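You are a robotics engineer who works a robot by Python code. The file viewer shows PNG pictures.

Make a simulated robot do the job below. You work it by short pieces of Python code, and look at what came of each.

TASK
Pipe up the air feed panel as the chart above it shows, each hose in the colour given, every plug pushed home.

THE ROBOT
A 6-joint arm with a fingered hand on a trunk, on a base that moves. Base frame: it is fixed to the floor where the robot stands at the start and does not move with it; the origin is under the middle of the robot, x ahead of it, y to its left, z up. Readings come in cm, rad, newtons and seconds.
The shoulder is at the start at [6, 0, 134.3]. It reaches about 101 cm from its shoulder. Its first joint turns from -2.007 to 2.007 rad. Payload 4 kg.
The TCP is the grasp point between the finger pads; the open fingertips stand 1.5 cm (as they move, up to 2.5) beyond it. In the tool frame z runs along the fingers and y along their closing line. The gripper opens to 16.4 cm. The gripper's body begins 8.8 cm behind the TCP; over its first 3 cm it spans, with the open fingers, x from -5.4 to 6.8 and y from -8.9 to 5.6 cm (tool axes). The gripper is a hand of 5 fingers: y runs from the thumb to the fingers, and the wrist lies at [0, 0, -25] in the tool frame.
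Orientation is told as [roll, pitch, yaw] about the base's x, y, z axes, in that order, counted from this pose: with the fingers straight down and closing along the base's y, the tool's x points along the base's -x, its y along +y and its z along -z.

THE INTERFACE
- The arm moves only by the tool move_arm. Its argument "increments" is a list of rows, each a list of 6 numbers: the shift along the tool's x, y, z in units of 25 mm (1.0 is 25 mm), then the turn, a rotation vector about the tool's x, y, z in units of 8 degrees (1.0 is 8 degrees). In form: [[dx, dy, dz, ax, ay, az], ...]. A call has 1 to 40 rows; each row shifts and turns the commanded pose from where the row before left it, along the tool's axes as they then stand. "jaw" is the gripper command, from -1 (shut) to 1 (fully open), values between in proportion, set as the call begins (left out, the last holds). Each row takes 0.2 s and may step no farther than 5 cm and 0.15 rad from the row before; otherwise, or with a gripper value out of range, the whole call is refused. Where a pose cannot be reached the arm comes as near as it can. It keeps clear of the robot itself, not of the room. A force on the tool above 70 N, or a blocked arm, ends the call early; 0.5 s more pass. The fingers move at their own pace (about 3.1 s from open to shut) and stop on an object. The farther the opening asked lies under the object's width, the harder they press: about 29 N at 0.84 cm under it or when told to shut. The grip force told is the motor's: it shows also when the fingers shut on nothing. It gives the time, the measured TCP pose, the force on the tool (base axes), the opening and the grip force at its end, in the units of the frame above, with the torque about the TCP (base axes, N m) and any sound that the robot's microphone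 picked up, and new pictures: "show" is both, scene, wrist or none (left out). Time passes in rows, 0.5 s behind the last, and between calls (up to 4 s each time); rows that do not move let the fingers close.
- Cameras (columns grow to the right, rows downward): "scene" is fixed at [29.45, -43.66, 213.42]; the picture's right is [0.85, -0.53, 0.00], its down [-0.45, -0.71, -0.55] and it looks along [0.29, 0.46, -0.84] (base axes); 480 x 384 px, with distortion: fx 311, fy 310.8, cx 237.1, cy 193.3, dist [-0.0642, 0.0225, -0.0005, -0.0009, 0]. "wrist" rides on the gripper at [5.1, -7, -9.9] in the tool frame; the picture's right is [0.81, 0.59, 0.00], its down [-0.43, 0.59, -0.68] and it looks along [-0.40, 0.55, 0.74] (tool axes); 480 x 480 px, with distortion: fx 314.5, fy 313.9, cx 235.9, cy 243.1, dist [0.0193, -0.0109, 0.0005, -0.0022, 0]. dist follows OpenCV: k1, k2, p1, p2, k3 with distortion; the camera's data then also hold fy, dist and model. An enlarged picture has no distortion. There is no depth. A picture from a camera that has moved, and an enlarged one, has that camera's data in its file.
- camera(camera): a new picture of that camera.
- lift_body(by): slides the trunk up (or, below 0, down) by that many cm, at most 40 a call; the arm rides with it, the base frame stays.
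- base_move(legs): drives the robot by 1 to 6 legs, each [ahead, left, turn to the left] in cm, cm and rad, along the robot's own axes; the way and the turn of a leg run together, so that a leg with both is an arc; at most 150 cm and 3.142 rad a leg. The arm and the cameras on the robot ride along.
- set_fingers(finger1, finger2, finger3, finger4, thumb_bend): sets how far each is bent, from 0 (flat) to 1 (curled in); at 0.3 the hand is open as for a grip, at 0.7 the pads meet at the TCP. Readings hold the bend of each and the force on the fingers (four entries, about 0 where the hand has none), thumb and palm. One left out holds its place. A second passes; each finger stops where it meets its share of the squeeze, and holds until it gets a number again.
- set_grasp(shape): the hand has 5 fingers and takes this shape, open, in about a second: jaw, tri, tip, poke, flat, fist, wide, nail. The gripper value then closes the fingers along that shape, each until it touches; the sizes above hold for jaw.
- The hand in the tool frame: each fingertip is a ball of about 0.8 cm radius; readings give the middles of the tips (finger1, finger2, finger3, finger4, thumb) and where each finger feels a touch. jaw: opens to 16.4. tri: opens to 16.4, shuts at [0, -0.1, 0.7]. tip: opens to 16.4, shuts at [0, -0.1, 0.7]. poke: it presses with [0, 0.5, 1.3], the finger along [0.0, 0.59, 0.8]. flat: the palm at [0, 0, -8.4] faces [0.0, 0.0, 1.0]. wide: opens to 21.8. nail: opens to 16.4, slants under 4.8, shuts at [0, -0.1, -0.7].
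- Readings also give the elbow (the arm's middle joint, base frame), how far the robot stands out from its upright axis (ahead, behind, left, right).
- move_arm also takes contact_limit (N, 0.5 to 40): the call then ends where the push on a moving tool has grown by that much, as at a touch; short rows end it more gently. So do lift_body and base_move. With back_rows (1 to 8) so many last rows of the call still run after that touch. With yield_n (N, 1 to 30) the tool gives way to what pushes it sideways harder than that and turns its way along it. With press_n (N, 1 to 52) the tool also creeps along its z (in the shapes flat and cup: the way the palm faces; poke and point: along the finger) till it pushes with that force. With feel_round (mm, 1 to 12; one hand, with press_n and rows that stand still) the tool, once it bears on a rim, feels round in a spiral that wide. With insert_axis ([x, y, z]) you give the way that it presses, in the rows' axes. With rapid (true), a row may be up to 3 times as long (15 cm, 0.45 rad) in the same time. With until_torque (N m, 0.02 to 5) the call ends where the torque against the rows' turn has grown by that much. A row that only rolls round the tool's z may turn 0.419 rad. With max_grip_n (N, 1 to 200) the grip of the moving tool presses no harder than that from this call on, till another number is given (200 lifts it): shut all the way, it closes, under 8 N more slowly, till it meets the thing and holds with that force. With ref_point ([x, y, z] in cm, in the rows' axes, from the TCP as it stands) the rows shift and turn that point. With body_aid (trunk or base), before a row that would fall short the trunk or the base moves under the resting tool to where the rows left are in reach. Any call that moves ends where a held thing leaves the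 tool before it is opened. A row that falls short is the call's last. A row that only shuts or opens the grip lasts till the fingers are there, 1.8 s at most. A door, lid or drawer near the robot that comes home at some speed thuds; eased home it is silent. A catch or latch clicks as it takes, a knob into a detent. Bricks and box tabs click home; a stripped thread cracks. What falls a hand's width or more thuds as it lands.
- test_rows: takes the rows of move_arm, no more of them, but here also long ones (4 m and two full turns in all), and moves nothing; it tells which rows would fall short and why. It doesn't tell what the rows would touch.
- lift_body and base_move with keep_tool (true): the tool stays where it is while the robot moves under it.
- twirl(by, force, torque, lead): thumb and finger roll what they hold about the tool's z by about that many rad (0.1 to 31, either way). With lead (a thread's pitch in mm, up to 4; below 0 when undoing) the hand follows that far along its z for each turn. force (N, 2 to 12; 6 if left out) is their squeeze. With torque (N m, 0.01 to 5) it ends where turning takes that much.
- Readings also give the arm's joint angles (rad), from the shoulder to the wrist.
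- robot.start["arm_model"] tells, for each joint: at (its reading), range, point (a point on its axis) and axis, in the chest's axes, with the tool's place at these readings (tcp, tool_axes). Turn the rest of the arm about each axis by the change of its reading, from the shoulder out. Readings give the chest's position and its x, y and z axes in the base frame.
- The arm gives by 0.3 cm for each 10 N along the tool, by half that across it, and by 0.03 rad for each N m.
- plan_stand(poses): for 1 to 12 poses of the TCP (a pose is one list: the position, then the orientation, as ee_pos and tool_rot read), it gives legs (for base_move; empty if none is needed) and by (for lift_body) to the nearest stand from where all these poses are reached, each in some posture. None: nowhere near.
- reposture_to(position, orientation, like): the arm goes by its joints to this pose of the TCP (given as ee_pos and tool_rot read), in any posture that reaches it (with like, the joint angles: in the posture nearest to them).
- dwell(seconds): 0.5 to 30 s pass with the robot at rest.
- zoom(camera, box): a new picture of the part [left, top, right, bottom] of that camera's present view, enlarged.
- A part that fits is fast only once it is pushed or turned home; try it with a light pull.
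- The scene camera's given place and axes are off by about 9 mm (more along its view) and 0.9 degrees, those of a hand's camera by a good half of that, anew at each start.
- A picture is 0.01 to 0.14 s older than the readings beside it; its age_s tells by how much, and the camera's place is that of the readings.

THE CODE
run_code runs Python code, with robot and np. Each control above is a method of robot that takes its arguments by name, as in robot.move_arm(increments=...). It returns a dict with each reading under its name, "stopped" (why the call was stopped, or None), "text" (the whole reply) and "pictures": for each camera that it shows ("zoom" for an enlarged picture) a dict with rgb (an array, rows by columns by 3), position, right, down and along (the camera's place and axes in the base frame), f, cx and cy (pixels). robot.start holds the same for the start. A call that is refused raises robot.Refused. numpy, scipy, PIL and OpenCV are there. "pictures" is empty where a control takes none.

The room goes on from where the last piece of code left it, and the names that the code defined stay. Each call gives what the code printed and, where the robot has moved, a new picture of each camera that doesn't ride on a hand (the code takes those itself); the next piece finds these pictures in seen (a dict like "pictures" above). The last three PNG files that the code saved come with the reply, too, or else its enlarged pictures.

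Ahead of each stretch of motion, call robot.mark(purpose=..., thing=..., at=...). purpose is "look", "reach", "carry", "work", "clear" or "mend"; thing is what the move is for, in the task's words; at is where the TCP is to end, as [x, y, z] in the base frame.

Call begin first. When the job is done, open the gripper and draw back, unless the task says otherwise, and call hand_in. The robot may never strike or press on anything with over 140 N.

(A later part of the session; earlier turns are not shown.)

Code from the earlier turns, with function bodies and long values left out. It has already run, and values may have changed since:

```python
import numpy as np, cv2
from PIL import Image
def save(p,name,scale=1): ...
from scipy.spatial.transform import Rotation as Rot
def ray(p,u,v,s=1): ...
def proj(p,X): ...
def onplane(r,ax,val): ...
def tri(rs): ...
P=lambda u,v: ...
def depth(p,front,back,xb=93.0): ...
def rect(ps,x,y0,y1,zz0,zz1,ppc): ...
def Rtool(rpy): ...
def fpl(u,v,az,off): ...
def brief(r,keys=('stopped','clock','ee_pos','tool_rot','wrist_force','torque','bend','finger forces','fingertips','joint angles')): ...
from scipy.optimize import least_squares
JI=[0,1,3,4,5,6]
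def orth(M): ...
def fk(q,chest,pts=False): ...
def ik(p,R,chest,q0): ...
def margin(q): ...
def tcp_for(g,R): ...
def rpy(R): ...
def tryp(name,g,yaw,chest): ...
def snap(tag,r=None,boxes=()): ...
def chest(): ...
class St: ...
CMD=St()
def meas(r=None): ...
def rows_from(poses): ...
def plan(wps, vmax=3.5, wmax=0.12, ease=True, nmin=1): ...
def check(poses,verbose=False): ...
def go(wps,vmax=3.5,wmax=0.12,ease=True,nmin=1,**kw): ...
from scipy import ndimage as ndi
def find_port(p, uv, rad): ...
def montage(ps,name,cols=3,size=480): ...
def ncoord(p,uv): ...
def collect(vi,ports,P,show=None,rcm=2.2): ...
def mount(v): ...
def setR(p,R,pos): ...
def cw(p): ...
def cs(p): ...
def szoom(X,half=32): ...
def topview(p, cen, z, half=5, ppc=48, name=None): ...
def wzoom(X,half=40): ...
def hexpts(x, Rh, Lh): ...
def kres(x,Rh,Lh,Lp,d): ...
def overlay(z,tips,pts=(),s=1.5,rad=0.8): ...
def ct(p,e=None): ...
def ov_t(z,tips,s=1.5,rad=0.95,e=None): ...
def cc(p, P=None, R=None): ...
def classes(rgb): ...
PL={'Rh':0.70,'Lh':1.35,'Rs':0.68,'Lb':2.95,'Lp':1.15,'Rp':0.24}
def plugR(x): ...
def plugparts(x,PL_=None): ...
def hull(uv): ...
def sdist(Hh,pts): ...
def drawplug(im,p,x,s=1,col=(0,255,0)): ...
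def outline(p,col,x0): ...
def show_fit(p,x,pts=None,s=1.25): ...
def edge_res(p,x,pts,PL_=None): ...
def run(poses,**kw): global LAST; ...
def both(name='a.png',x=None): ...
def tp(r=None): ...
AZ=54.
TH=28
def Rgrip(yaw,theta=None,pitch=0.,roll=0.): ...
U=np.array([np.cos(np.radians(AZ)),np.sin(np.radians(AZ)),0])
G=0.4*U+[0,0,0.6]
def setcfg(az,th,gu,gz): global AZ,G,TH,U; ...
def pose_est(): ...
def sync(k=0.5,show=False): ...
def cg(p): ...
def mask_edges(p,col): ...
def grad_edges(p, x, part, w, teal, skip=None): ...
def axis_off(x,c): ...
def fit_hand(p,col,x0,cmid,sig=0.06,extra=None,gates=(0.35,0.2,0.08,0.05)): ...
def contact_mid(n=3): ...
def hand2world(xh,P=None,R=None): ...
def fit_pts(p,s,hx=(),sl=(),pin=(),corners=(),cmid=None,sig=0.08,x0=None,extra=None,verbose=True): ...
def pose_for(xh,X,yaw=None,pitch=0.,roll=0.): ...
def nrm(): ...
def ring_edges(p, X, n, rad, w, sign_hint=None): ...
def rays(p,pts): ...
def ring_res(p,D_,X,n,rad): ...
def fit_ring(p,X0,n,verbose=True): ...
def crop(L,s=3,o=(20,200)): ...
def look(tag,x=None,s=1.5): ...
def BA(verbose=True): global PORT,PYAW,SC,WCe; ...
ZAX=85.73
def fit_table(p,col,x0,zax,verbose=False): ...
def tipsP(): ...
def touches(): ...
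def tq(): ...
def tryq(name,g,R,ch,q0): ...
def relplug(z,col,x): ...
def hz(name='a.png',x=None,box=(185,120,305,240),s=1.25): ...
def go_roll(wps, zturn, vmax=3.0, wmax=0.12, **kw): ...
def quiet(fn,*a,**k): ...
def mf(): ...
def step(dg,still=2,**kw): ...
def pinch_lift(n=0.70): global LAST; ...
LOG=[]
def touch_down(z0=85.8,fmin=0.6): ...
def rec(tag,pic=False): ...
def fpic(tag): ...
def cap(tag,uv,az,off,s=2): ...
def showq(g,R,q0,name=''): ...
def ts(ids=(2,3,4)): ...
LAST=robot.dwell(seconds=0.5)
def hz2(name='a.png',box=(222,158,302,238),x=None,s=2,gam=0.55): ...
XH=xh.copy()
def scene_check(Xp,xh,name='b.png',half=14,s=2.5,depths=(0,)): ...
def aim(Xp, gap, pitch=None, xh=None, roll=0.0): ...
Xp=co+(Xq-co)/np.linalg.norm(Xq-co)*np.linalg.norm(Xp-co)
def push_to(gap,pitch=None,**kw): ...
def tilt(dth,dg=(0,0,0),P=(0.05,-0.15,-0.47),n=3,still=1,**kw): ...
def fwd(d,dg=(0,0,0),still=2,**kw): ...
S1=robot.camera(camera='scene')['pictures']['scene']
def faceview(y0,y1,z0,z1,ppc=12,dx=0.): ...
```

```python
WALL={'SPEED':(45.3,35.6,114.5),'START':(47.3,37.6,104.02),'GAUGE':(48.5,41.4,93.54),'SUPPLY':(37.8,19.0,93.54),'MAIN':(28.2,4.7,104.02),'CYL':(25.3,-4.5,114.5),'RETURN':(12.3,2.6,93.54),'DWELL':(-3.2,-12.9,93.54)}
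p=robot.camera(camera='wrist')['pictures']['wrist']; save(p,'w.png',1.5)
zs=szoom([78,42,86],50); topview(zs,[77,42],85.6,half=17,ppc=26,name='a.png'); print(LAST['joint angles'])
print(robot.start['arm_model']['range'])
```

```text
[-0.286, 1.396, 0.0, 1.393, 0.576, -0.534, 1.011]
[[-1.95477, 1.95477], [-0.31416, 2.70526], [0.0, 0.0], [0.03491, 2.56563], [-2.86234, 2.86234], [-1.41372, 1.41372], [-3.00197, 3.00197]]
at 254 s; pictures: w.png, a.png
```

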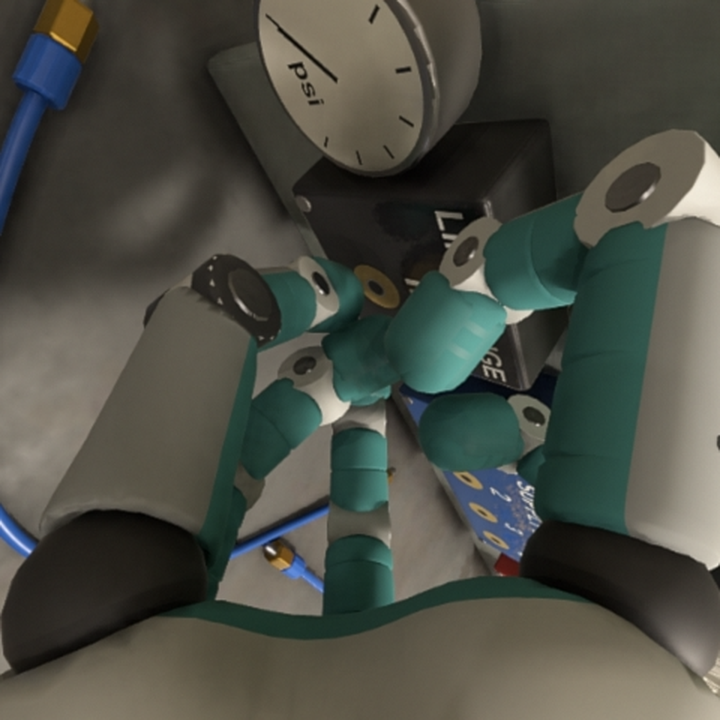

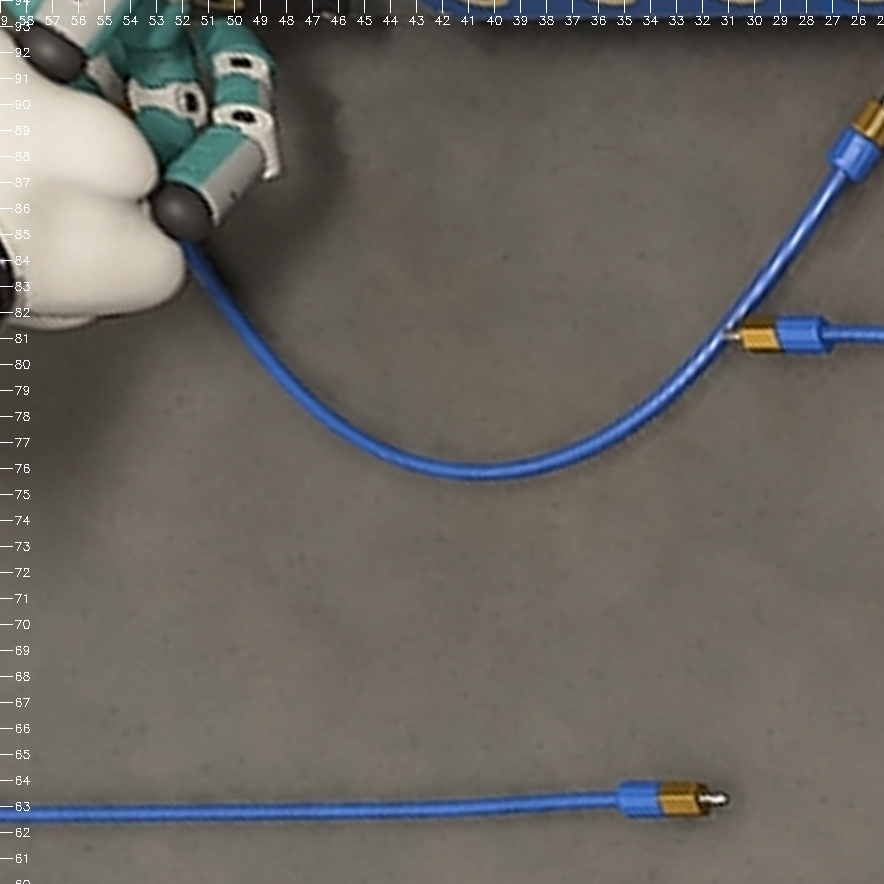

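```python
def setG(az,th,g):
    global AZ,TH,U,G
    setcfg(az,th,0,0); G=np.array(g,float)
def Rlev(yaw=0.,pitch=0.,roll=0.):
    # tool level, pointing at the panel, thumb up
    R0=np.array([[0,-1,0],[0,0,-1],[1,0,0]],float).T
    return Rot.from_euler('xyz',[roll,-pitch,PYAW+yaw],degrees=True).as_matrix()@R0
setG(0,5,(0,-0.15,1.0)); q=np.array(LAST['joint angles'])
zs=szoom([63,33,85.7],10); x,e,pts=fit_table(zs,'blue',[63.2,31.7,ZAX,np.radians(-90),0,0],ZAX); print(x[:3],np.degrees(x[3:]),e)
Image.fromarray(show_fit(zs,x,pts,1.5)).save('a.png')
for q0 in (q,):
    qa=showq([76,42,100],Rgrip(-45,25),q0,'mid'); q1=showq([63.2,33.3,85.8],Rgrip(-90),qa,'pick')
    q2=showq([74,37,98],Rgrip(-90,roll=45),q1,'mid2'); q3=showq([89.5,40.3,97],Rlev(22),q2,'hook'); q4=showq([88.5,35.4,93.54],Rlev(0),q3,'ins')
print(Rgrip(-90,0,roll=90).round(2),Rlev(0).round(2))
```

```text
[63.269 31.845 85.73 ] [-88.718   0.    -17.714] 0.01146995705058113
mid [-19.  62.  94. 118. -26.  32.] e 0.00 margin 46
pick [ -4.  75.  96. 151. -10.  33.] e 0.00 margin 13
mid2 [-11.  66. 113. 198.  45.  -5.] e 0.00 margin -34
hook [  2. 101.  65. 154.  77.   6.] e 0.00 margin 4
ins [ -4. 106.  63. 183.  79.  -1.] e 0.00 margin -19
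[[ 0. -0.  1.]
 [-1.  0.  0.]
 [ 0. -1. -0.]] [[ 0.01  0.    1.  ]
 [-1.    0.    0.01]
 [ 0.   -1.    0.  ]]
at 254 s; pictures: a.png
```

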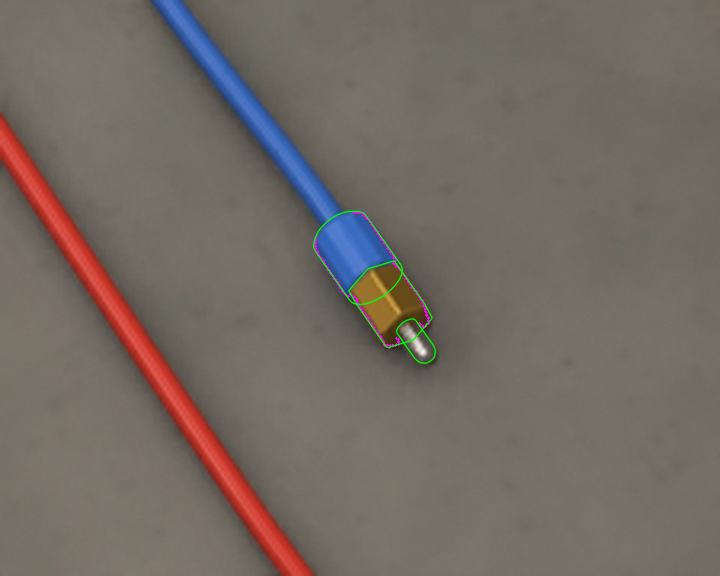

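```python
def qbest(g,R,ch):
    best=None
    for q5 in (0.6,-0.6):
        for q6 in (0,1.5,-1.5):
            qn,e=ik(tcp_for(g,R),R,ch,np.array([0,1.3,0,1.4,0,q5,q6])); qn[6]=(qn[6]+np.pi)%(2*np.pi)-np.pi; qn[4]=(qn[4]+np.pi)%(2*np.pi)-np.pi
            sc=abs(qn[4])+10*e
            if best is None or sc<best[0]: best=(sc,qn,e)
    return best[1],best[2]
for dz in (0,-10,-18,-26):
    ch=chest()+np.array([0,0,dz]); print('dz',dz)
    for name,g,R in (('pick63',[63,33,85.8],Rgrip(-90)),('pick80',[80,28,85.8],Rgrip(-90)),('pick50',[50,32,85.8],Rgrip(-90)),('pickfar',[66,64,85.8],Rgrip(-90)),('hook',[89.5,40.3,97],Rlev(22)),('hookM',[89.5,30,107.5],Rlev(22)),('ins',[88.5,35.4,93.54],Rlev()),('insT',[88.5,42,114.5],Rlev())):
        qn,e=qbest(g,R,ch); print('   %-8s'%name,np.degrees(qn[JI]).round(0),'e %.2f m %.0f'%(e,np.degrees(margin(qn))))
```

```text
dz 0
   pick63   [  -4.   75.   97.  -30.   10. -146.] e 0.00 m 26
   pick80   [   2.   89.   56.   -9.   35. -175.] e 0.00 m -3
   pick50   [ -4.  73. 117.  28. -11. 156.] e 0.00 m 16
   pickfar  [ -36.   85.   66.   -8.   32. -138.] e 0.00 m 34
   hook     [   2.  101.   65.  -26.  -77. -174.] e 0.00 m -2
   hookM    [  14.   84.   82.  -38.  -79. -172.] e 0.00 m 0
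   ins      [ -4. 106.  63.   3. -79. 179.] e 0.00 m -7
   insT     [-12.  71.  99.  12. -80. 178.] e 0.00 m -6
dz -10
   pick63   [  -4.   59.  108.  -22.   14. -155.] e 0.00 m 17
   pick80   [   2.   73.   71.   -9.   36. -175.] e 0.00 m -3
   pick50   [ -4.  56. 129.  48.  -7. 136.] e 0.00 m 18
   pickfar  [ -36.   70.   79.   -7.   34. -138.] e 0.00 m 34
   hook     [   2.   84.   85.  -25.  -79. -175.] e 0.00 m -3
   hookM    [  14.   68.   96.  -38.  -77. -170.] e 0.00 m 2
   ins      [ -4.  88.  84.   3. -83. 180.] e 0.00 m -8
   insT     [-12.  56. 110.  12. -76. 177.] e 0.00 m -5
dz -18
   pick63   [  -4.   47.  115.  -16.   19. -161.] e 0.00 m 11
   pick80   [   2.   63.   78.   -8.   39. -176.] e 0.00 m -4
   pick50   [  -4.   41.  136.  -59.    6. -117.] e 0.00 m 11
   pickfar  [ -36.   59.   86.   -7.   38. -139.] e 0.00 m 33
   hook     [   2.   71.   96.  -26.  -78. -175.] e 0.00 m -3
   hookM    [  14.   56.  104.  -39.  -74. -168.] e 0.00 m 4
   ins      [ -4.  75.  97.   3. -82. 179.] e 0.00 m -7
   insT     [-12.  44. 115.  12. -69. 176.] e 0.00 m -4
dz -26
   pick63   [  -4.   35.  119.  -11.   27. -166.] e 0.00 m 6
   pick80   [   2.   53.   82.   -7.   45. -177.] e 0.00 m -5
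   pick50   [  -4.   25.  141.  -20.   15. -157.] e 0.00 m 6
   pickfar  [ -36.   49.   90.   -6.   44. -140.] e 0.00 m 32
   hook     [   2.   59.  105.  -26.  -75. -173.] e 0.00 m -1
   hookM    [  14.   45.  109.  -40.  -69. -164.] e 0.00 m 8
   ins      [ -4.  63. 107.   3. -79. 179.] e 0.00 m -7
   insT     [-12.  32. 118.  13. -61. 173.] e 0.00 m -1
at 254 s; pictures: none, as the robot has not moved
```

```python
setG(0,4,(0,-0.15,1.0))
def gnow(): return CMD.p+CMD.R@G
yaw=np.degrees(x[3]); gp=x[:3]-1.72*plugR(x)[:,0]
robot.mark(purpose='reach',thing='blue hose plug for SUPPLY BLOCK 2',at=list(map(float,tcp_for(gp+[0,0,0.1],Rgrip(yaw)))))
w1=([80,44,98],Rgrip(-25,35)); w2=([67,36,95],Rgrip(yaw+10,8)); w3=(gp+[0,0,4.5],Rgrip(yaw))
print(check(plan([w1,w2,w3]),False))
q=np.array(LAST['joint angles'])
for nm,w in (('w1',w1),('w2',w2),('w3',w3),('pick',(gp,Rgrip(yaw))),('lift',(gp+[6,0,8],Rgrip(-50,30))),('hook',([89.9,33,99.8],Rgrip(0.7,68)))): q=showq(w[0],w[1],q,nm)
```

```text
rows 18 margin 6 deg, max dq 0.15, min|q5| 11, end q [ -4.  68. 102. 158. -11.  24.]
0.10523841961113778
w1 [-20.  67.  93.  77. -25.  54.] e 0.00 margin 54
w2 [ -9.  63. 100. 153. -18.  23.] e 0.00 margin 11
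w3 [ -4.  68. 102. 158. -11.  24.] e 0.00 margin 6
pick [ -4.  75.  96. 155. -10.  27.] e 0.00 margin 9
lift [-15.  68. 104.  80. -27.  73.] e 0.00 margin 43
hook [ -0.  80.  88.  -0. -56.  90.] e 0.00 margin 25
at 254 s; pictures: none, as the robot has not moved
```

```python
w1=([76.5,43,98],Rgrip(-28,33))
go([w1],vmax=3.0)
LAST=robot.set_grasp(shape='tri'); tp()
go([w2,w3],vmax=3.0,jaw=-0.62,max_grip_n=5); tp(); print(LAST['grip_width']); sync(0.5,True)
p,z=wzoom(gp,60); xo=x.copy(); x,d,pts=relplug(z,'blue',xo); print(x[:3],np.degrees(x[3:]))
Image.fromarray(np.hstack([cv2.resize(p['rgb'],None,fx=1.5,fy=1.5),show_fit(cc(z),x,pts,1.5)])).save('a.png')
```

```text
rows 8 margin 48 deg, max dq 0.12, min|q5| 25, end q [-21.  65.  99.  76. -25.  59.]
t 255.9 g [76.384 43.008 98.293] dp [-0.119  0.007  0.291] dr [-0.08 -0.15  0.23] F [-0.8, 0.4, 0.3]
f1 r11.18 s0.02 z-0.46 b0.13 F0.0 | f2 r8.81 s-0.03 z0.70 b0.31 F0.0 | f3 r8.68 s-0.01 z0.84 b0.31 F0.0 | f4 r10.90 s0.03 z-0.46 b0.14 F0.1 | th r8.54 s0.03 z0.89 b0.32 F0.0
rows 13 margin 6 deg, max dq 0.16, min|q5| 11, end q [ -4.  68. 102. 158. -11.  24.]
t 260.0 g [63.252 33.723 90.403] dp [0.021 0.159 0.172] dr [-0.01 -0.06 -0.06] F [0.2, -0.3, -0.3]
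f1 r11.42 s-0.04 z-0.74 b0.09 F0.0 | f2 r2.00 s-0.07 z0.52 b0.64 F0.0 | f3 r2.12 s-0.04 z0.53 b0.64 F0.0 | f4 r11.36 s-0.08 z-0.71 b0.09 F0.1 | th r2.33 s0.06 z0.45 b0.61 F0.0
3.37
est-cmd [0.021 0.159 0.172] [-0.036 -0.001  0.021] [0.035 0.054 0.266]
hex front rel G [ 2.143  0.125 -4.548] dyaw -1.0 e 0.011164053475764652
[63.4   31.464 85.73 ] [-89.716   0.     51.243]
at 260 s; pictures: scene, a.png
```

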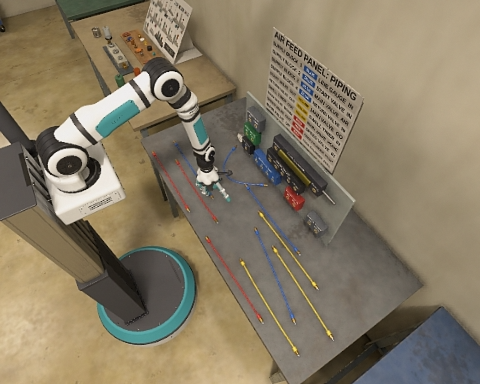

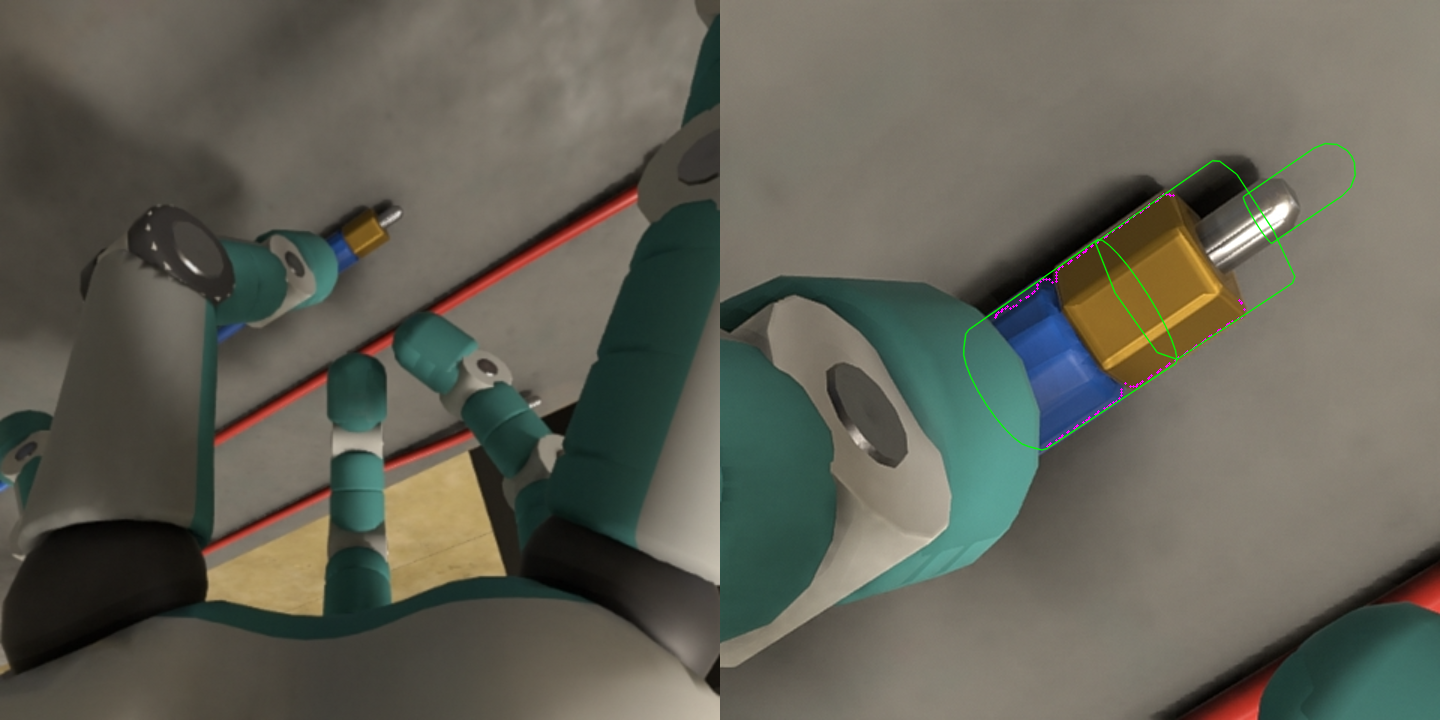

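```python
def fit_table(p,col,x0,zax,verbose=False):
    x0=np.array(x0,float);pts,m,teal=mask_edges(p,col);ppc=p['f']/((x0[:3]-p['position'])@p['along'])
    dt=ndi.distance_transform_edt(m);lab,n=ndi.label(dt>0.45*ppc)
    if n==0: lab,n=ndi.label(dt>0.8*dt.max())
    cs_=np.array(ndi.center_of_mass(dt,lab,range(1,n+1)))[:,::-1];mid=proj(p,x0[:3]-plugR(x0)[:,0]*1.5)[0]
    cen=cs_[np.argmin(np.linalg.norm(cs_-mid,axis=1))];c=onplane(ray(p,*cen),2,zax)
    full=lambda y:np.array([y[0],y[1],zax,y[2],x0[4],y[3]])
    pts=pts[np.linalg.norm(pts-cen,axis=1)<2.6*ppc];best=None
    def hose_free(x,P_):
        r_=proj(p,x[:3]-plugR(x)[:,0]*PL['Lb'])[0];h_=proj(p,x[:3]-plugR(x)[:,0]*(PL['Lb']+1))[0]-r_;h_/=np.linalg.norm(h_);d=P_-r_
        return ~((d@h_>-0.2*ppc)&(np.abs(d@[-h_[1],h_[0]])<0.48*ppc))
    def run_(y):
        for gate,loss in ((0.6,'soft_l1'),(0.25,'soft_l1'),(0.1,'cauchy')):
            use=pts[hose_free(full(y),pts)&(np.abs(edge_res(p,full(y),pts))<gate)];use=use[::max(1,len(use)//120)]
            if len(use)<8: break
            y=least_squares(lambda y:edge_res(p,full(y),use)/0.02,y,loss=loss,max_nfev=15).x
        return np.exp(-(edge_res(p,full(y),pts)/max(0.025,0.7/ppc))**2).sum(),y,use
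    res=[]
    for ax,dy in ((1.6,0),(1.1,0),(0.7,0),(2.1,0),(1.5,-.25),(1.5,.25)):
        y=np.r_[0,0,x0[3]+dy,0.3];y[:2]=(c+plugR(full(y))[:,0]*ax)[:2];res.append(run_(y))
    best=max(res,key=lambda r:r[0])
    for dr in (.35,.7): y=best[1].copy();y[3]+=dr;res.append(run_(y))
    best=max(res,key=lambda r:r[0])
    x=full(best[1]);return x,np.median(np.abs(edge_res(p,x,best[2]))),best[2]
x,d,pts=relplug(z,'blue',xo); print(x[:3],np.degrees(x[3:])); Image.fromarray(show_fit(cc(z),x,pts,1.5)).save('a.png')
```

```text
hex front rel G [ 1.593  0.148 -4.548] dyaw -0.8 e 0.00708394494686542
[63.411 32.014 85.73 ] [-89.496   0.     21.588]
at 260 s; pictures: a.png
```

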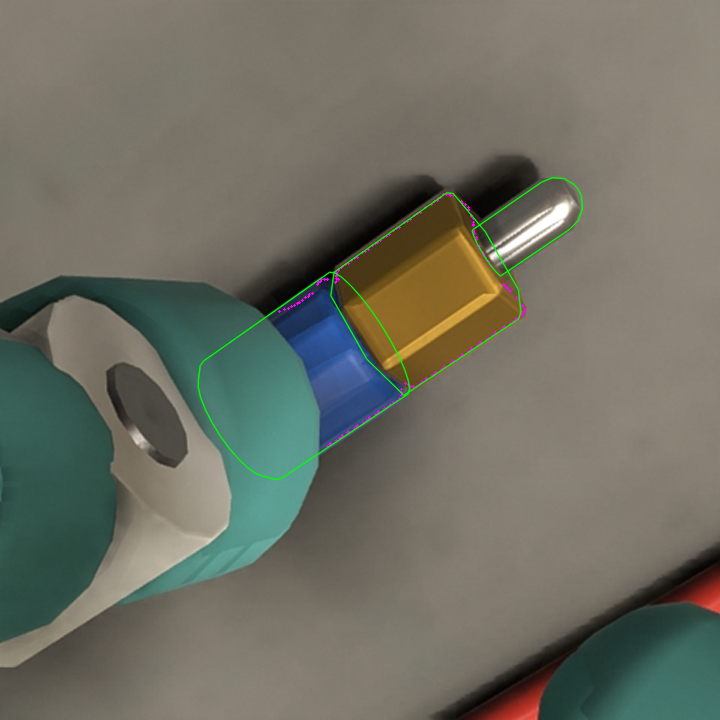

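```python
def ts(ids=(1,2,4)):
    T=np.array(LAST['fingertips']);tt=touches()
    print('   '+' | '.join('%s %s F%.1f %s'%(('f1','f2','f3','f4','th')[i],T[i],LAST['finger forces'][i],'' if tt[i] is None else np.array(tt[i])) for i in ids),'w',LAST['grip_width'])
yaw=np.degrees(x[3]); gp=x[:3]-1.72*plugR(x)[:,0]; R=Rgrip(yaw)
go([([gp[0],gp[1],86.1],R)],vmax=1.6)
go([([gp[0],gp[1],85.3],R)],vmax=0.2,ease=False,contact_limit=2.0); rec('down'); tp()
p,z=wzoom(gp+[0,-0.6,0],60); x2,d,pts=relplug(z,'blue',x); Image.fromarray(show_fit(cc(z),x2,pts,1.5)).save('a.png')
```

```text
rows 5 margin 6 deg, max dq 0.04, min|q5| 10, end q [ -4.  75.  96. 156. -10.  27.]
t 261.5 g [63.379 33.764 86.242] dp [-0.015  0.027  0.142] dr [0.1  0.12 0.19] F [0.3, 0.1, -0.4]
rows 4 margin 8 deg, max dq 0.03, min|q5| 10, end q [ -4.  76.  95. 156. -10.  28.]
STOP stopped in row 4: the force on the tool changed by as much as was asked; the commanded pose now lies on the row's line, as far along as the tool got
t 262.9 g [63.468 33.744 85.732] dp [0.075 0.007 0.   ] dr [0.1  0.17 0.18] F [-0.3, -0.2, 1.3]
  > touch: [-, -, [-1.59, 1.5, 1.52], -, -]
down t262.9 z 85.73 Fz 1.3 gf 0.0 stopped in row 4: the force on the tool changed by as much as was asked; the commanded pose now lies on the row's line, as far along as the tool got   f2 [1.4  1.89 0.74] F0.0  | f3 [-1.29  1.91  0.54] F0.7 [-1.59  1.5   1.52] | th [ 0.   -2.44  0.74] F0.0  w 3.05
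f1 r11.89 s-0.08 z-1.15 b0.00 F0.0 | f2 r2.35 s-0.02 z0.74 b0.63 F0.0 | f3 r2.30 s-0.08 z0.54 b0.63 F0.7 | f4 r11.61 s0.00 z-0.92 b0.00 F0.1 | th r2.44 s-0.00 z0.74 b0.63 F0.0
hex front rel G [ 1.751 -0.093 -0.002] dyaw -0.1 e 0.014177484665613704
at 263 s; pictures: scene, a.png
```

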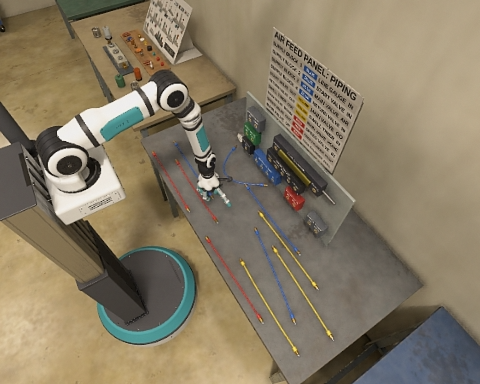

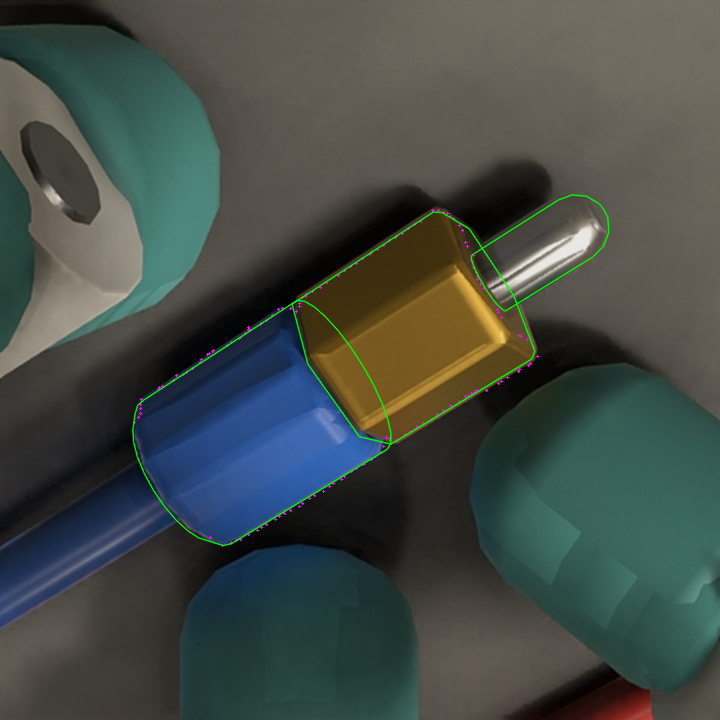

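```python
step([0,0,0],still=3,jaw=-1,max_grip_n=5); rec('shut')
LAST=robot.dwell(seconds=0.5); rec('dwell')
robot.mark(purpose='carry',thing='blue hose plug for SUPPLY BLOCK 2',at=list(map(float,CMD.p+[0,0,2])))
for dz in (0.4,0.8,0.8):
    step([0,0,dz],still=0); rec('up')
    if LAST['stopped']: break
z=hz('a.png',None,(170,110,330,270),1.5)
```

```text
shut t265.0 z 85.73 Fz 1.1 gf 5.0    f2 [0.87 1.13 0.68] F3.5 [0.8  0.47 0.68] | f3 [-0.71  1.27  0.59] F2.3 [-0.78  0.56  0.64] | th [-0.04 -1.22  0.63] F6.2 [ 0.03 -0.77  0.77] w 1.01
dwell t265.5 z 85.73 Fz 0.8 gf 4.6    f2 [0.87 1.13 0.68] F3.4 [0.86 0.46 0.75] | f3 [-0.71  1.27  0.59] F2.4 [-0.79  0.57  0.78] | th [-0.04 -1.22  0.63] F6.4 [ 0.05 -0.79  0.83] w 1.02
up t266.2 z 86.13 Fz 0.3 gf 5.0    f2 [0.87 1.13 0.68] F3.1 [0.77 0.52 0.73] | f3 [-0.98  1.18  0.61] F2.6 [-0.87  0.44  0.64] | th [-0.04 -1.22  0.63] F5.6 [ 0.01 -0.84  0.83] w 1.04
up t266.9 z 86.93 Fz -0.6 gf 4.4    f2 [0.87 1.13 0.68] F3.1 [0.81 0.46 0.68] | f3 [-0.98  1.18  0.61] F2.5 [-0.85  0.47  0.69] | th [-0.04 -1.22  0.63] F5.6 [ 0.   -0.79  0.81] w 1.04
up t267.6 z 87.73 Fz -0.3 gf 5.0    f2 [0.87 1.13 0.68] F3.2 [0.78 0.53 0.66] | f3 [-0.98  1.18  0.61] F2.7 [-0.98  0.44  0.71] | th [-0.04 -1.22  0.63] F5.9 [ 0.01 -0.78  0.76] w 1.06
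at 268 s; pictures: scene, a.png
```

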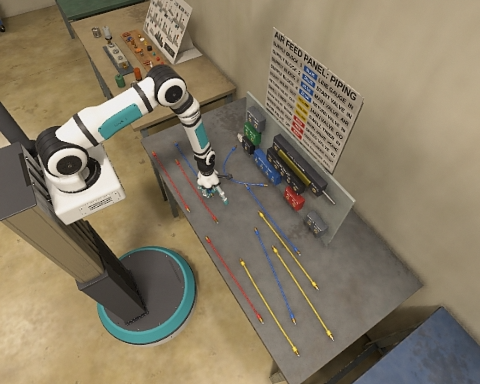

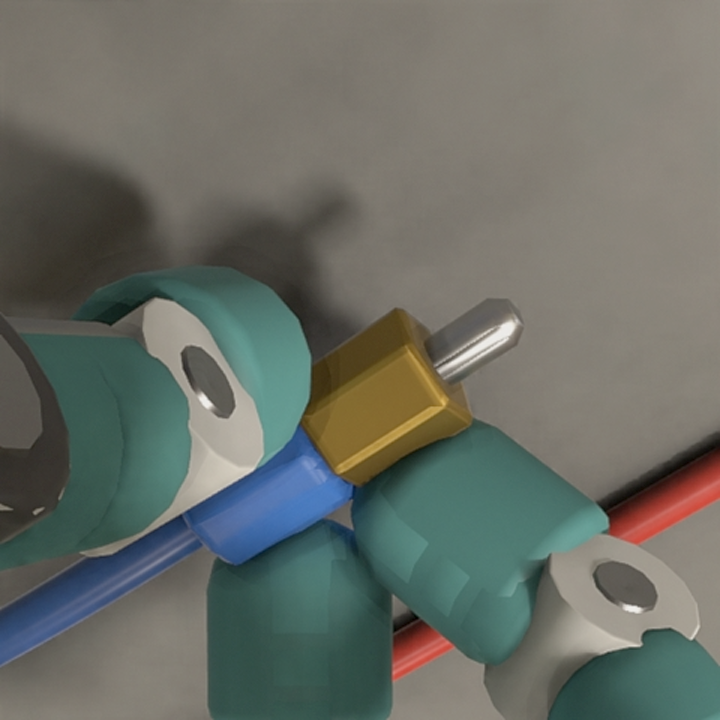

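```python
def fit_tool(z,col,x0,cpt,sig=0.08,ang=0.4):
    # plug pose in the tool frame from its outline; cpt: a point that its axis passes near
    p=ct(z); pts,m,teal=mask_edges(p,col); x0=np.array(x0,float); ppc=p['f']/((x0[:3]-p['position'])@p['along']); res=[]
    def hose_free(x,P_):
        r_=proj(p,x[:3]-plugR(x)[:,0]*PL['Lb'])[0];h_=proj(p,x[:3]-plugR(x)[:,0]*(PL['Lb']+1))[0]-r_;h_/=np.linalg.norm(h_);d=P_-r_
        return ~((d@h_>-0.2*ppc)&(np.abs(d@[-h_[1],h_[0]])<0.48*ppc))
    for r0 in (0,.35,.7):
        x=x0.copy();x[5]+=r0
        for it,gate in enumerate((0.45,0.2,0.08,0.05)):
            use=pts[hose_free(x,pts)&(np.abs(edge_res(p,x,pts))<gate)];use=use[::max(1,len(use)//150)]
            pin=grad_edges(p,x,2,max(4,gate*ppc*0.8),teal) if it else np.zeros((0,2))
            def f(y):
                r_=[edge_res(p,y,use)/0.015]
                if len(pin): r_.append(sdist(hull(proj(p,plugparts(y)[2])),pin)/ppc/0.02)
                r_=np.concatenate(r_);r_=np.sign(r_)*np.sqrt(np.log1p(r_**2) if it else 2*(np.sqrt(1+r_**2)-1))*0.3
                return np.r_[r_,axis_off(y,cpt)/sig,(plugR(y)[:,0]-plugR(x0)[:,0])/ang]
            x=least_squares(f,x,max_nfev=20).x
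        res.append(((np.abs(edge_res(p,x,pts))<0.02).sum(),x.copy(),np.vstack([use,pin])))
    b=max(res,key=lambda r:r[0]); x=b[1]; a=plugR(x)[:,0]
    print('hex front',x[:3],'axis',a,'theta %.1f'%np.degrees(np.arcsin(a[2])),'inl',b[0],'/',len(pts),'off',axis_off(x,cpt)); return x,b[2]
xt,pts=fit_tool(z,'blue',[1.75,-0.15,1.0,0,np.radians(4),0],np.array([0,-0.15,0.9]))
Image.fromarray(show_fit(ct(z),xt,pts,1.5)).save('a.png')
```

```text
hex front [ 1.646 -0.129  1.366] axis [0.967 0.061 0.247] theta 14.3 inl 106 / 521 off [ 0.006  0.084 -0.044]
at 268 s; pictures: a.png
```

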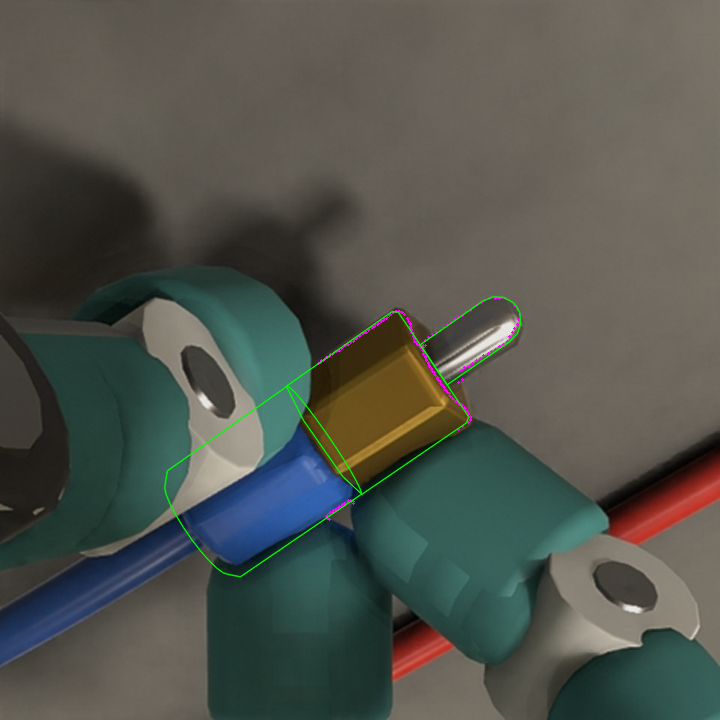

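```python
def tpt(z,uv,s,ax=1,val=-0.15): return onplane(ray(ct(z),(uv[0]+.5)/s-.5,(uv[1]+.5)/s-.5),ax,val)
T=tpt(z,(497,323),1.5); Hf=tpt(z,(434,364),1.5); print(T,Hf,tpt(z,(207,540),1.5))
def facex(y): return 90.4-0.012*(y-20)
PH=21.
def hookpose(T,y,zc,dx,dz,p=None):
    # TCP pose with the centre of the pin's end dx beyond the faces and dz over the ceiling zc
    R=Rgrip(PYAW,90-(PH if p is None else p)); X=np.array([facex(y),y,zc])+dx*nrm()+[0,0,dz]; return X-R@T+R@G,R
HY,HZ=39.8,102.14
g1,R1=hookpose(T,HY,HZ,-2.2,-0.9)
robot.mark(purpose='carry',thing='blue hose plug for SUPPLY BLOCK 2',at=list(map(float,tcp_for(g1,R1))))
go([([68,36,94],Rgrip(-62,22)),([77,39,99],Rgrip(-22,48)),(g1,R1)],vmax=2.6,wmax=0.11); rec('pre'); sync(0.4,True); tp()
p=robot.camera(camera='wrist')['pictures']['wrist']; save(p,'w.png',1.5)
zs=szoom([87,40,102],40); save(zs,'b.png',2)
```

```text
[ 2.409 -0.15   1.396] [ 1.665 -0.15   1.33 ] [-1.222 -0.15   0.587]
rows 20 margin 12 deg, max dq 0.18, min|q5| 11, end q [ -9.  80.  92.   9. -61.  89.]
t 271.9 g [86.632 39.702 99.283] dp [-0.098 -0.057  0.149] dr [ 0.1  -0.04  0.01] F [-0.1, 0.1, -0.4]
  > touch: [-, [0.63, 0.73, 0.7], [-0.49, 0.78, 0.63], -, [-0.01, -0.65, 0.83]]
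pre t271.9 z 99.13 Fz -0.4 gf 5.3    f2 [0.74 1.18 0.63] F3.8 [0.63 0.73 0.7 ] | f3 [-0.77  1.06  0.65] F1.7 [-0.49  0.78  0.63] | th [-0.04 -1.22  0.63] F4.3 [-0.01 -0.65  0.83] w 1.18
est-cmd [-0.098 -0.057  0.149] [-0.039 -0.298  0.05 ] [-0.038  0.09   0.288]
f1 r9.78 s0.01 z0.24 b0.23 F0.0 | f2 r1.39 s0.09 z0.63 b0.67 F3.8 | f3 r1.31 s-0.00 z0.65 b0.68 F1.7 | f4 r10.52 s0.05 z-0.06 b0.16 F0.1 | th r1.22 s-0.04 z0.63 b0.68 F4.3
at 272 s; pictures: scene, w.png, b.png
```

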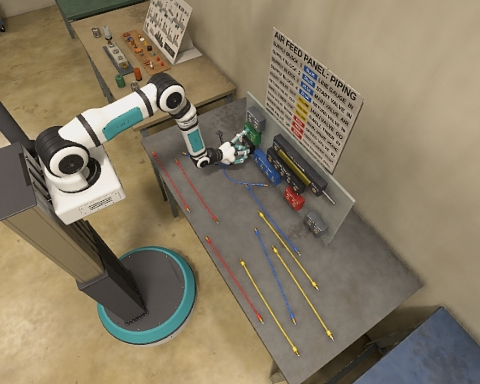

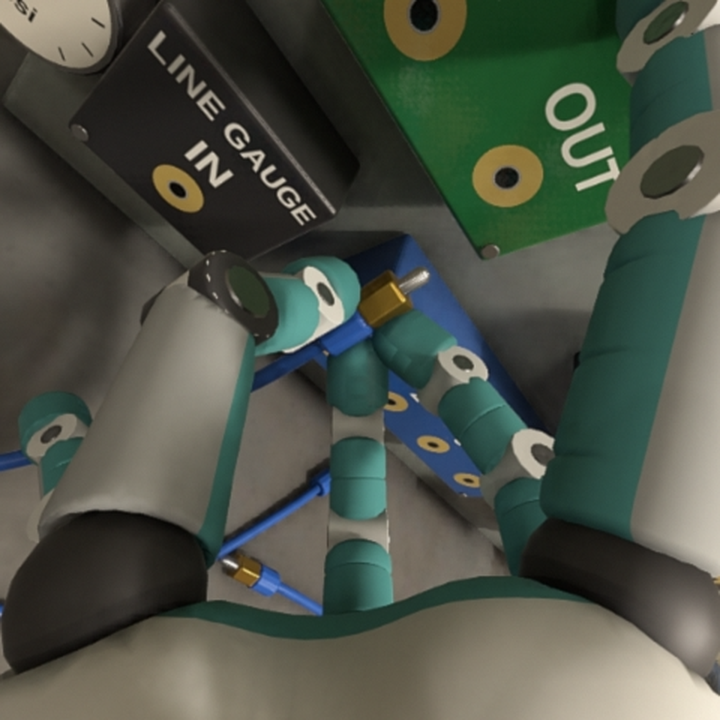

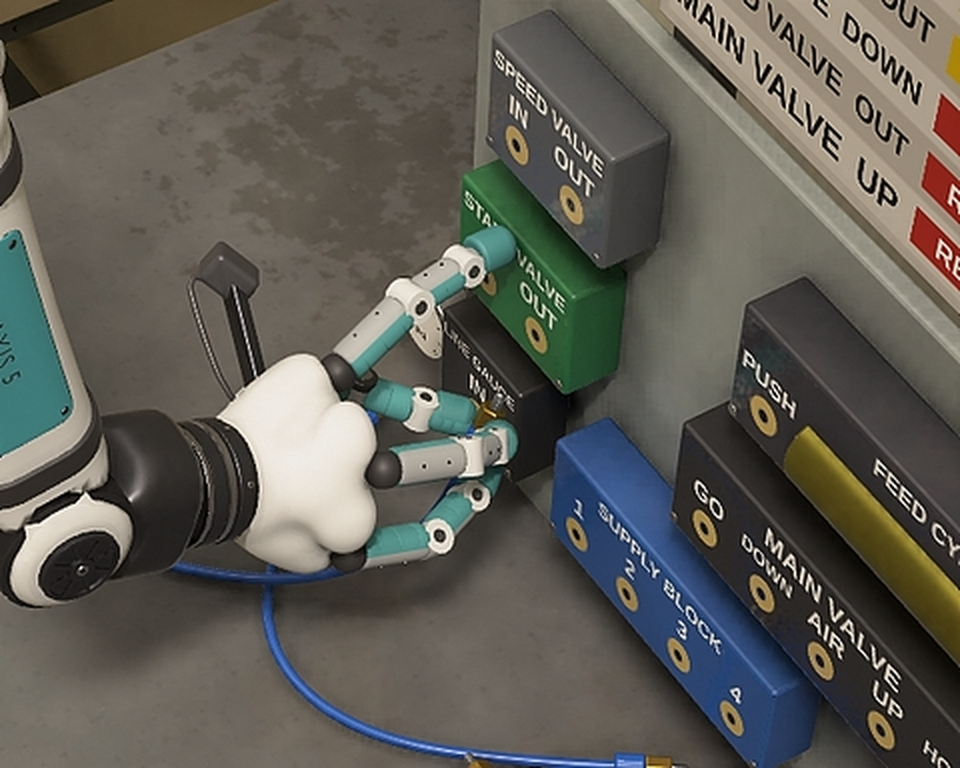

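```python
for t in LOG[-7:]: print(t[0],t[5])
LAST=robot.dwell(seconds=0.5); tp(); LAST=robot.dwell(seconds=0.5); tp()
z=robot.zoom(camera='wrist',box=[220,70,380,230])['pictures']['zoom']
Xq,rp=fit_ring(cc(z),PORT['START_OUT'],nrm()); print(Xq-PORT['START_OUT'])
Image.fromarray(show_fit(ct(z),xt,rp,2)).save('a.png')
```

```text
down [0.0, 0.63, 0.63, 0.0, 0.63]
shut [0.21, 0.67, 0.67, 0.16, 0.68]
dwell [0.23, 0.67, 0.67, 0.16, 0.68]
up [0.23, 0.67, 0.67, 0.16, 0.68]
up [0.23, 0.67, 0.67, 0.16, 0.68]
up [0.23, 0.67, 0.67, 0.16, 0.68]
pre [0.23, 0.67, 0.68, 0.16, 0.68]
f1 r9.78 s0.01 z0.24 b0.23 F0.0 | f2 r1.39 s0.09 z0.63 b0.67 F3.8 | f3 r1.31 s-0.00 z0.65 b0.68 F1.5 | f4 r10.52 s0.05 z-0.06 b0.16 F0.0 | th r1.22 s-0.04 z0.63 b0.68 F4.4
f1 r9.78 s0.01 z0.24 b0.23 F0.0 | f2 r1.39 s0.09 z0.63 b0.67 F3.8 | f3 r1.31 s-0.00 z0.65 b0.68 F1.6 | f4 r10.52 s0.05 z-0.06 b0.16 F0.0 | th r1.22 s-0.04 z0.63 b0.68 F4.4
ring [ 90.221  40.302 103.938] n 72 med res 0.64 sd [0.012 0.007 0.004]
[ 0.059  0.11  -0.082]
at 273 s; pictures: scene, a.png
```

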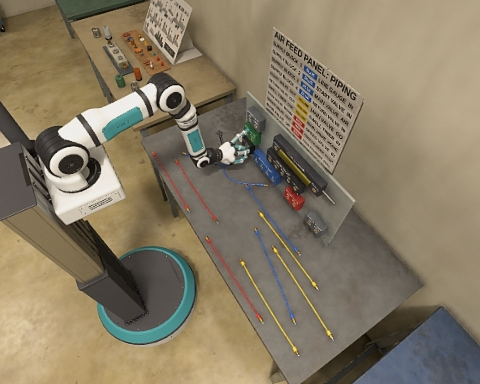

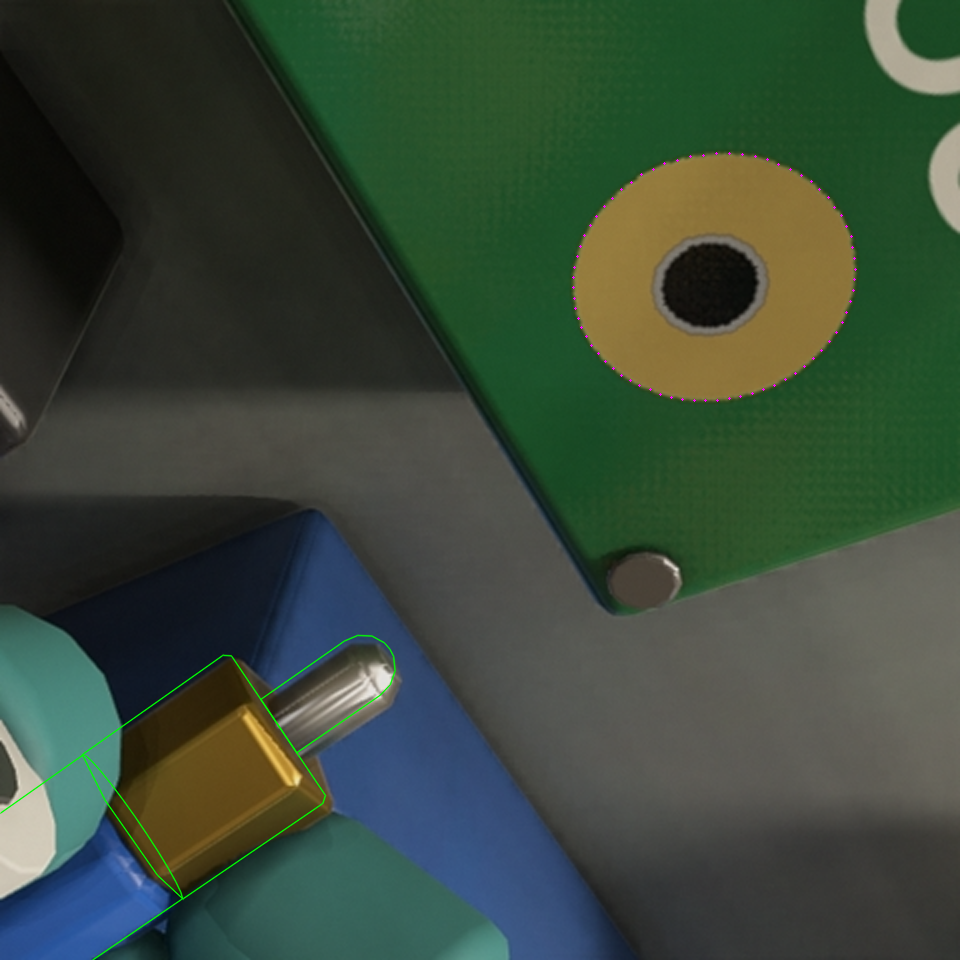

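```python
T=tpt(z,(372,672),2); print(T)
PH=19.; HY,HZ=27.1,102.14
g1,R1=hookpose(T,HY,HZ,-1.0,-0.7); g0,_=hookpose(T,33,HZ,-2.6,-0.8)
go([(g0,R1),(g1,R1)],vmax=2.2); rec('pre'); sync(0.4,True)
p=robot.camera(camera='wrist')['pictures']['wrist']
z=robot.zoom(camera='wrist',box=[220,90,380,250])['pictures']['zoom']
Xq,rp=fit_ring(cc(z),PORT['GO'],nrm()); print(Xq-PORT['GO'])
im=show_fit(ct(z),xt,rp,1.5)
for P in (Xq+[0,2.5,-1.88],Xq+[0,0,-1.88],Xq+[0,2.5,0]):
    uv=(proj(cc(z),P)[0]+.5)*1.5; cv2.drawMarker(im,(int(uv[0]),int(uv[1])),(255,0,0),0,14)
Image.fromarray(np.hstack([cv2.resize(p['rgb'],None,fx=1.5,fy=1.5),im])).save('a.png')
```

```text
[ 2.472 -0.15   1.317]
rows 8 margin 17 deg, max dq 0.05, min|q5| 62, end q [  7.  82.  89.  -8. -62.  91.]
t 274.9 g [88.173 26.948 99.202] dp [-0.037 -0.123 -0.002] dr [-0.13  0.12 -0.18] F [0.6, 0.2, 0.9]
  > touch: [-, [0.61, 0.65, 0.66], [-0.41, 0.84, 0.6], -, [0.03, -0.66, 0.81]]
pre t274.9 z 99.21 Fz 0.9 gf 4.6    f2 [0.74 1.18 0.63] F3.8 [0.61 0.65 0.66] | f3 [-0.77  1.06  0.65] F1.8 [-0.41  0.84  0.6 ] | th [-0.04 -1.22  0.63] F4.2 [ 0.03 -0.66  0.81] w 1.18
est-cmd [-0.037 -0.123 -0.002] [ 0.107 -0.21  -0.147] [-0.014 -0.055  0.044]
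ring [ 90.331  25.793 104.117] n 60 med res 0.41 sd [0.012 0.009 0.005]
[-0.006  0.085  0.097]
at 275 s; pictures: scene, a.png
```

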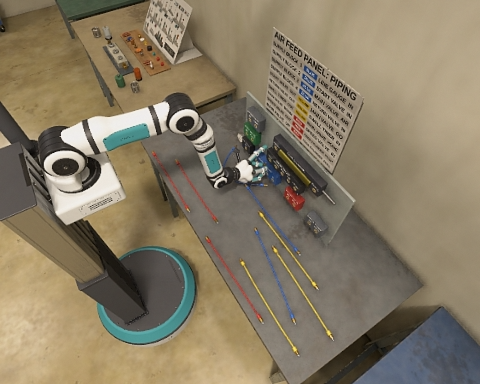

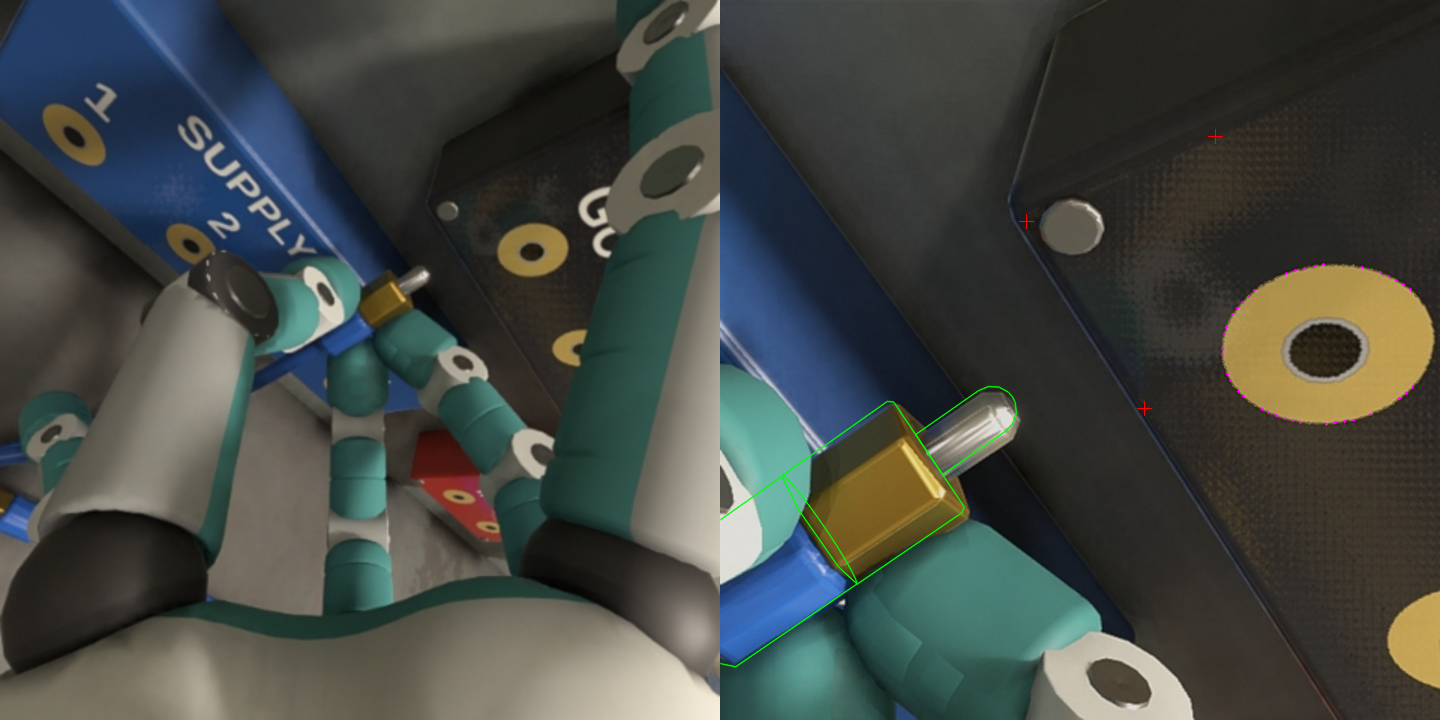

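```python
HZ=102.2
robot.mark(purpose='work',thing='swing the blue plug straight under the MAIN VALVE',at=list(map(float,tcp_for(*hookpose(T,HY,HZ,0.65,-0.25)))))
go([hookpose(T,HY,HZ,0.65,-0.6)],vmax=0.45,ease=False,contact_limit=3); rec('in'); tp()
for i in range(5):
    f=fwd(0,(0,0,0.12),still=2); ts()
    if f[2]<-0.9 or LAST['stopped']: break
print('T',CMD.p+CMD.R@T)
z=hz('a.png',None,(170,110,330,270),1.5)
```

```text
rows 4 margin 20 deg, max dq 0.02, min|q5| 59, end q [  6.  82.  86.  -8. -59.  92.]
t 276.3 g [89.793 27.258 99.282] dp [-0.067  0.167 -0.082] dr [-0.13  0.12 -0.18] F [0.1, 0.1, -0.3]
  > touch: [-, [0.58, 0.73, 0.73], [-0.51, 0.85, 0.58], -, [-0.09, -0.7, 0.77]]
in t276.3 z 99.37 Fz -0.3 gf 4.4    f2 [0.76 1.17 0.57] F3.8 [0.58 0.73 0.73] | f3 [-0.77  1.06  0.65] F1.6 [-0.51  0.85  0.58] | th [-0.04 -1.22  0.63] F4.1 [-0.09 -0.7   0.77] w 1.18
f1 r9.78 s0.01 z0.24 b0.23 F0.0 | f2 r1.39 s0.07 z0.57 b0.67 F3.8 | f3 r1.31 s-0.00 z0.65 b0.68 F1.6 | f4 r10.52 s0.05 z-0.06 b0.16 F0.0 | th r1.22 s-0.04 z0.63 b0.68 F4.1
th_w 71.0 gx 0.46 F [-0.   0.1 -0.7] ff [0.0, 3.8, 1.8, 0.1, 4.2]  []
   f2 [0.76 1.17 0.57] F3.8 [0.53 0.66 0.69] | f3 [-0.77  1.06  0.65] F1.8 [-0.48  0.81  0.61] | th [-0.04 -1.22  0.63] F4.2 [-0.02 -0.65  0.8 ] w 1.18
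th_w 71.0 gx 0.46 F [ 0.4  0.2 -0.3] ff [0.0, 3.7, 1.7, 0.0, 4.2]  []
   f2 [0.76 1.17 0.57] F3.7 [0.59 0.72 0.72] | f3 [-0.77  1.06  0.65] F1.7 [-0.44  0.8   0.52] | th [-0.04 -1.22  0.63] F4.2 [ 0.03 -0.71  0.77] w 1.18
th_w 71.0 gx 0.46 F [-0.9 -0.2  0.7] ff [0.0, 0.0, 1.6, 0.0, 1.8]  []
   f2 [0.7  0.9  0.58] F0.0  | f3 [-0.77  1.06  0.65] F1.6 [-0.57  0.72  0.85] | th [ 0.07 -0.96  0.47] F1.8 [-0.2  -0.36  0.92] w 0.89
th_w 71.0 gx 0.46 F [-1.5 -0.5  1. ] ff [0.0, 0.1, 3.3, 0.0, 2.5]  []
   f2 [0.65 0.64 0.49] F0.1  | f3 [-0.68  1.    0.67] F3.3 [-0.67  0.67  0.91] | th [ 0.08 -0.77  0.5 ] F2.5 [-0.34 -0.4   0.95] w 0.8
th_w 71.0 gx 0.46 F [-0.8 -0.3  0.5] ff [0.1, 0.0, 0.0, 0.0, 0.9]  []
   f2 [0.65 0.64 0.49] F0.0  | f3 [-0.68  1.    0.67] F0.0  | th [ 0.08 -0.77  0.5 ] F0.9 [-0.32 -0.34  0.91] w 0.83
T [ 90.965  27.108 102.2  ]
at 281 s; pictures: scene, a.png
```

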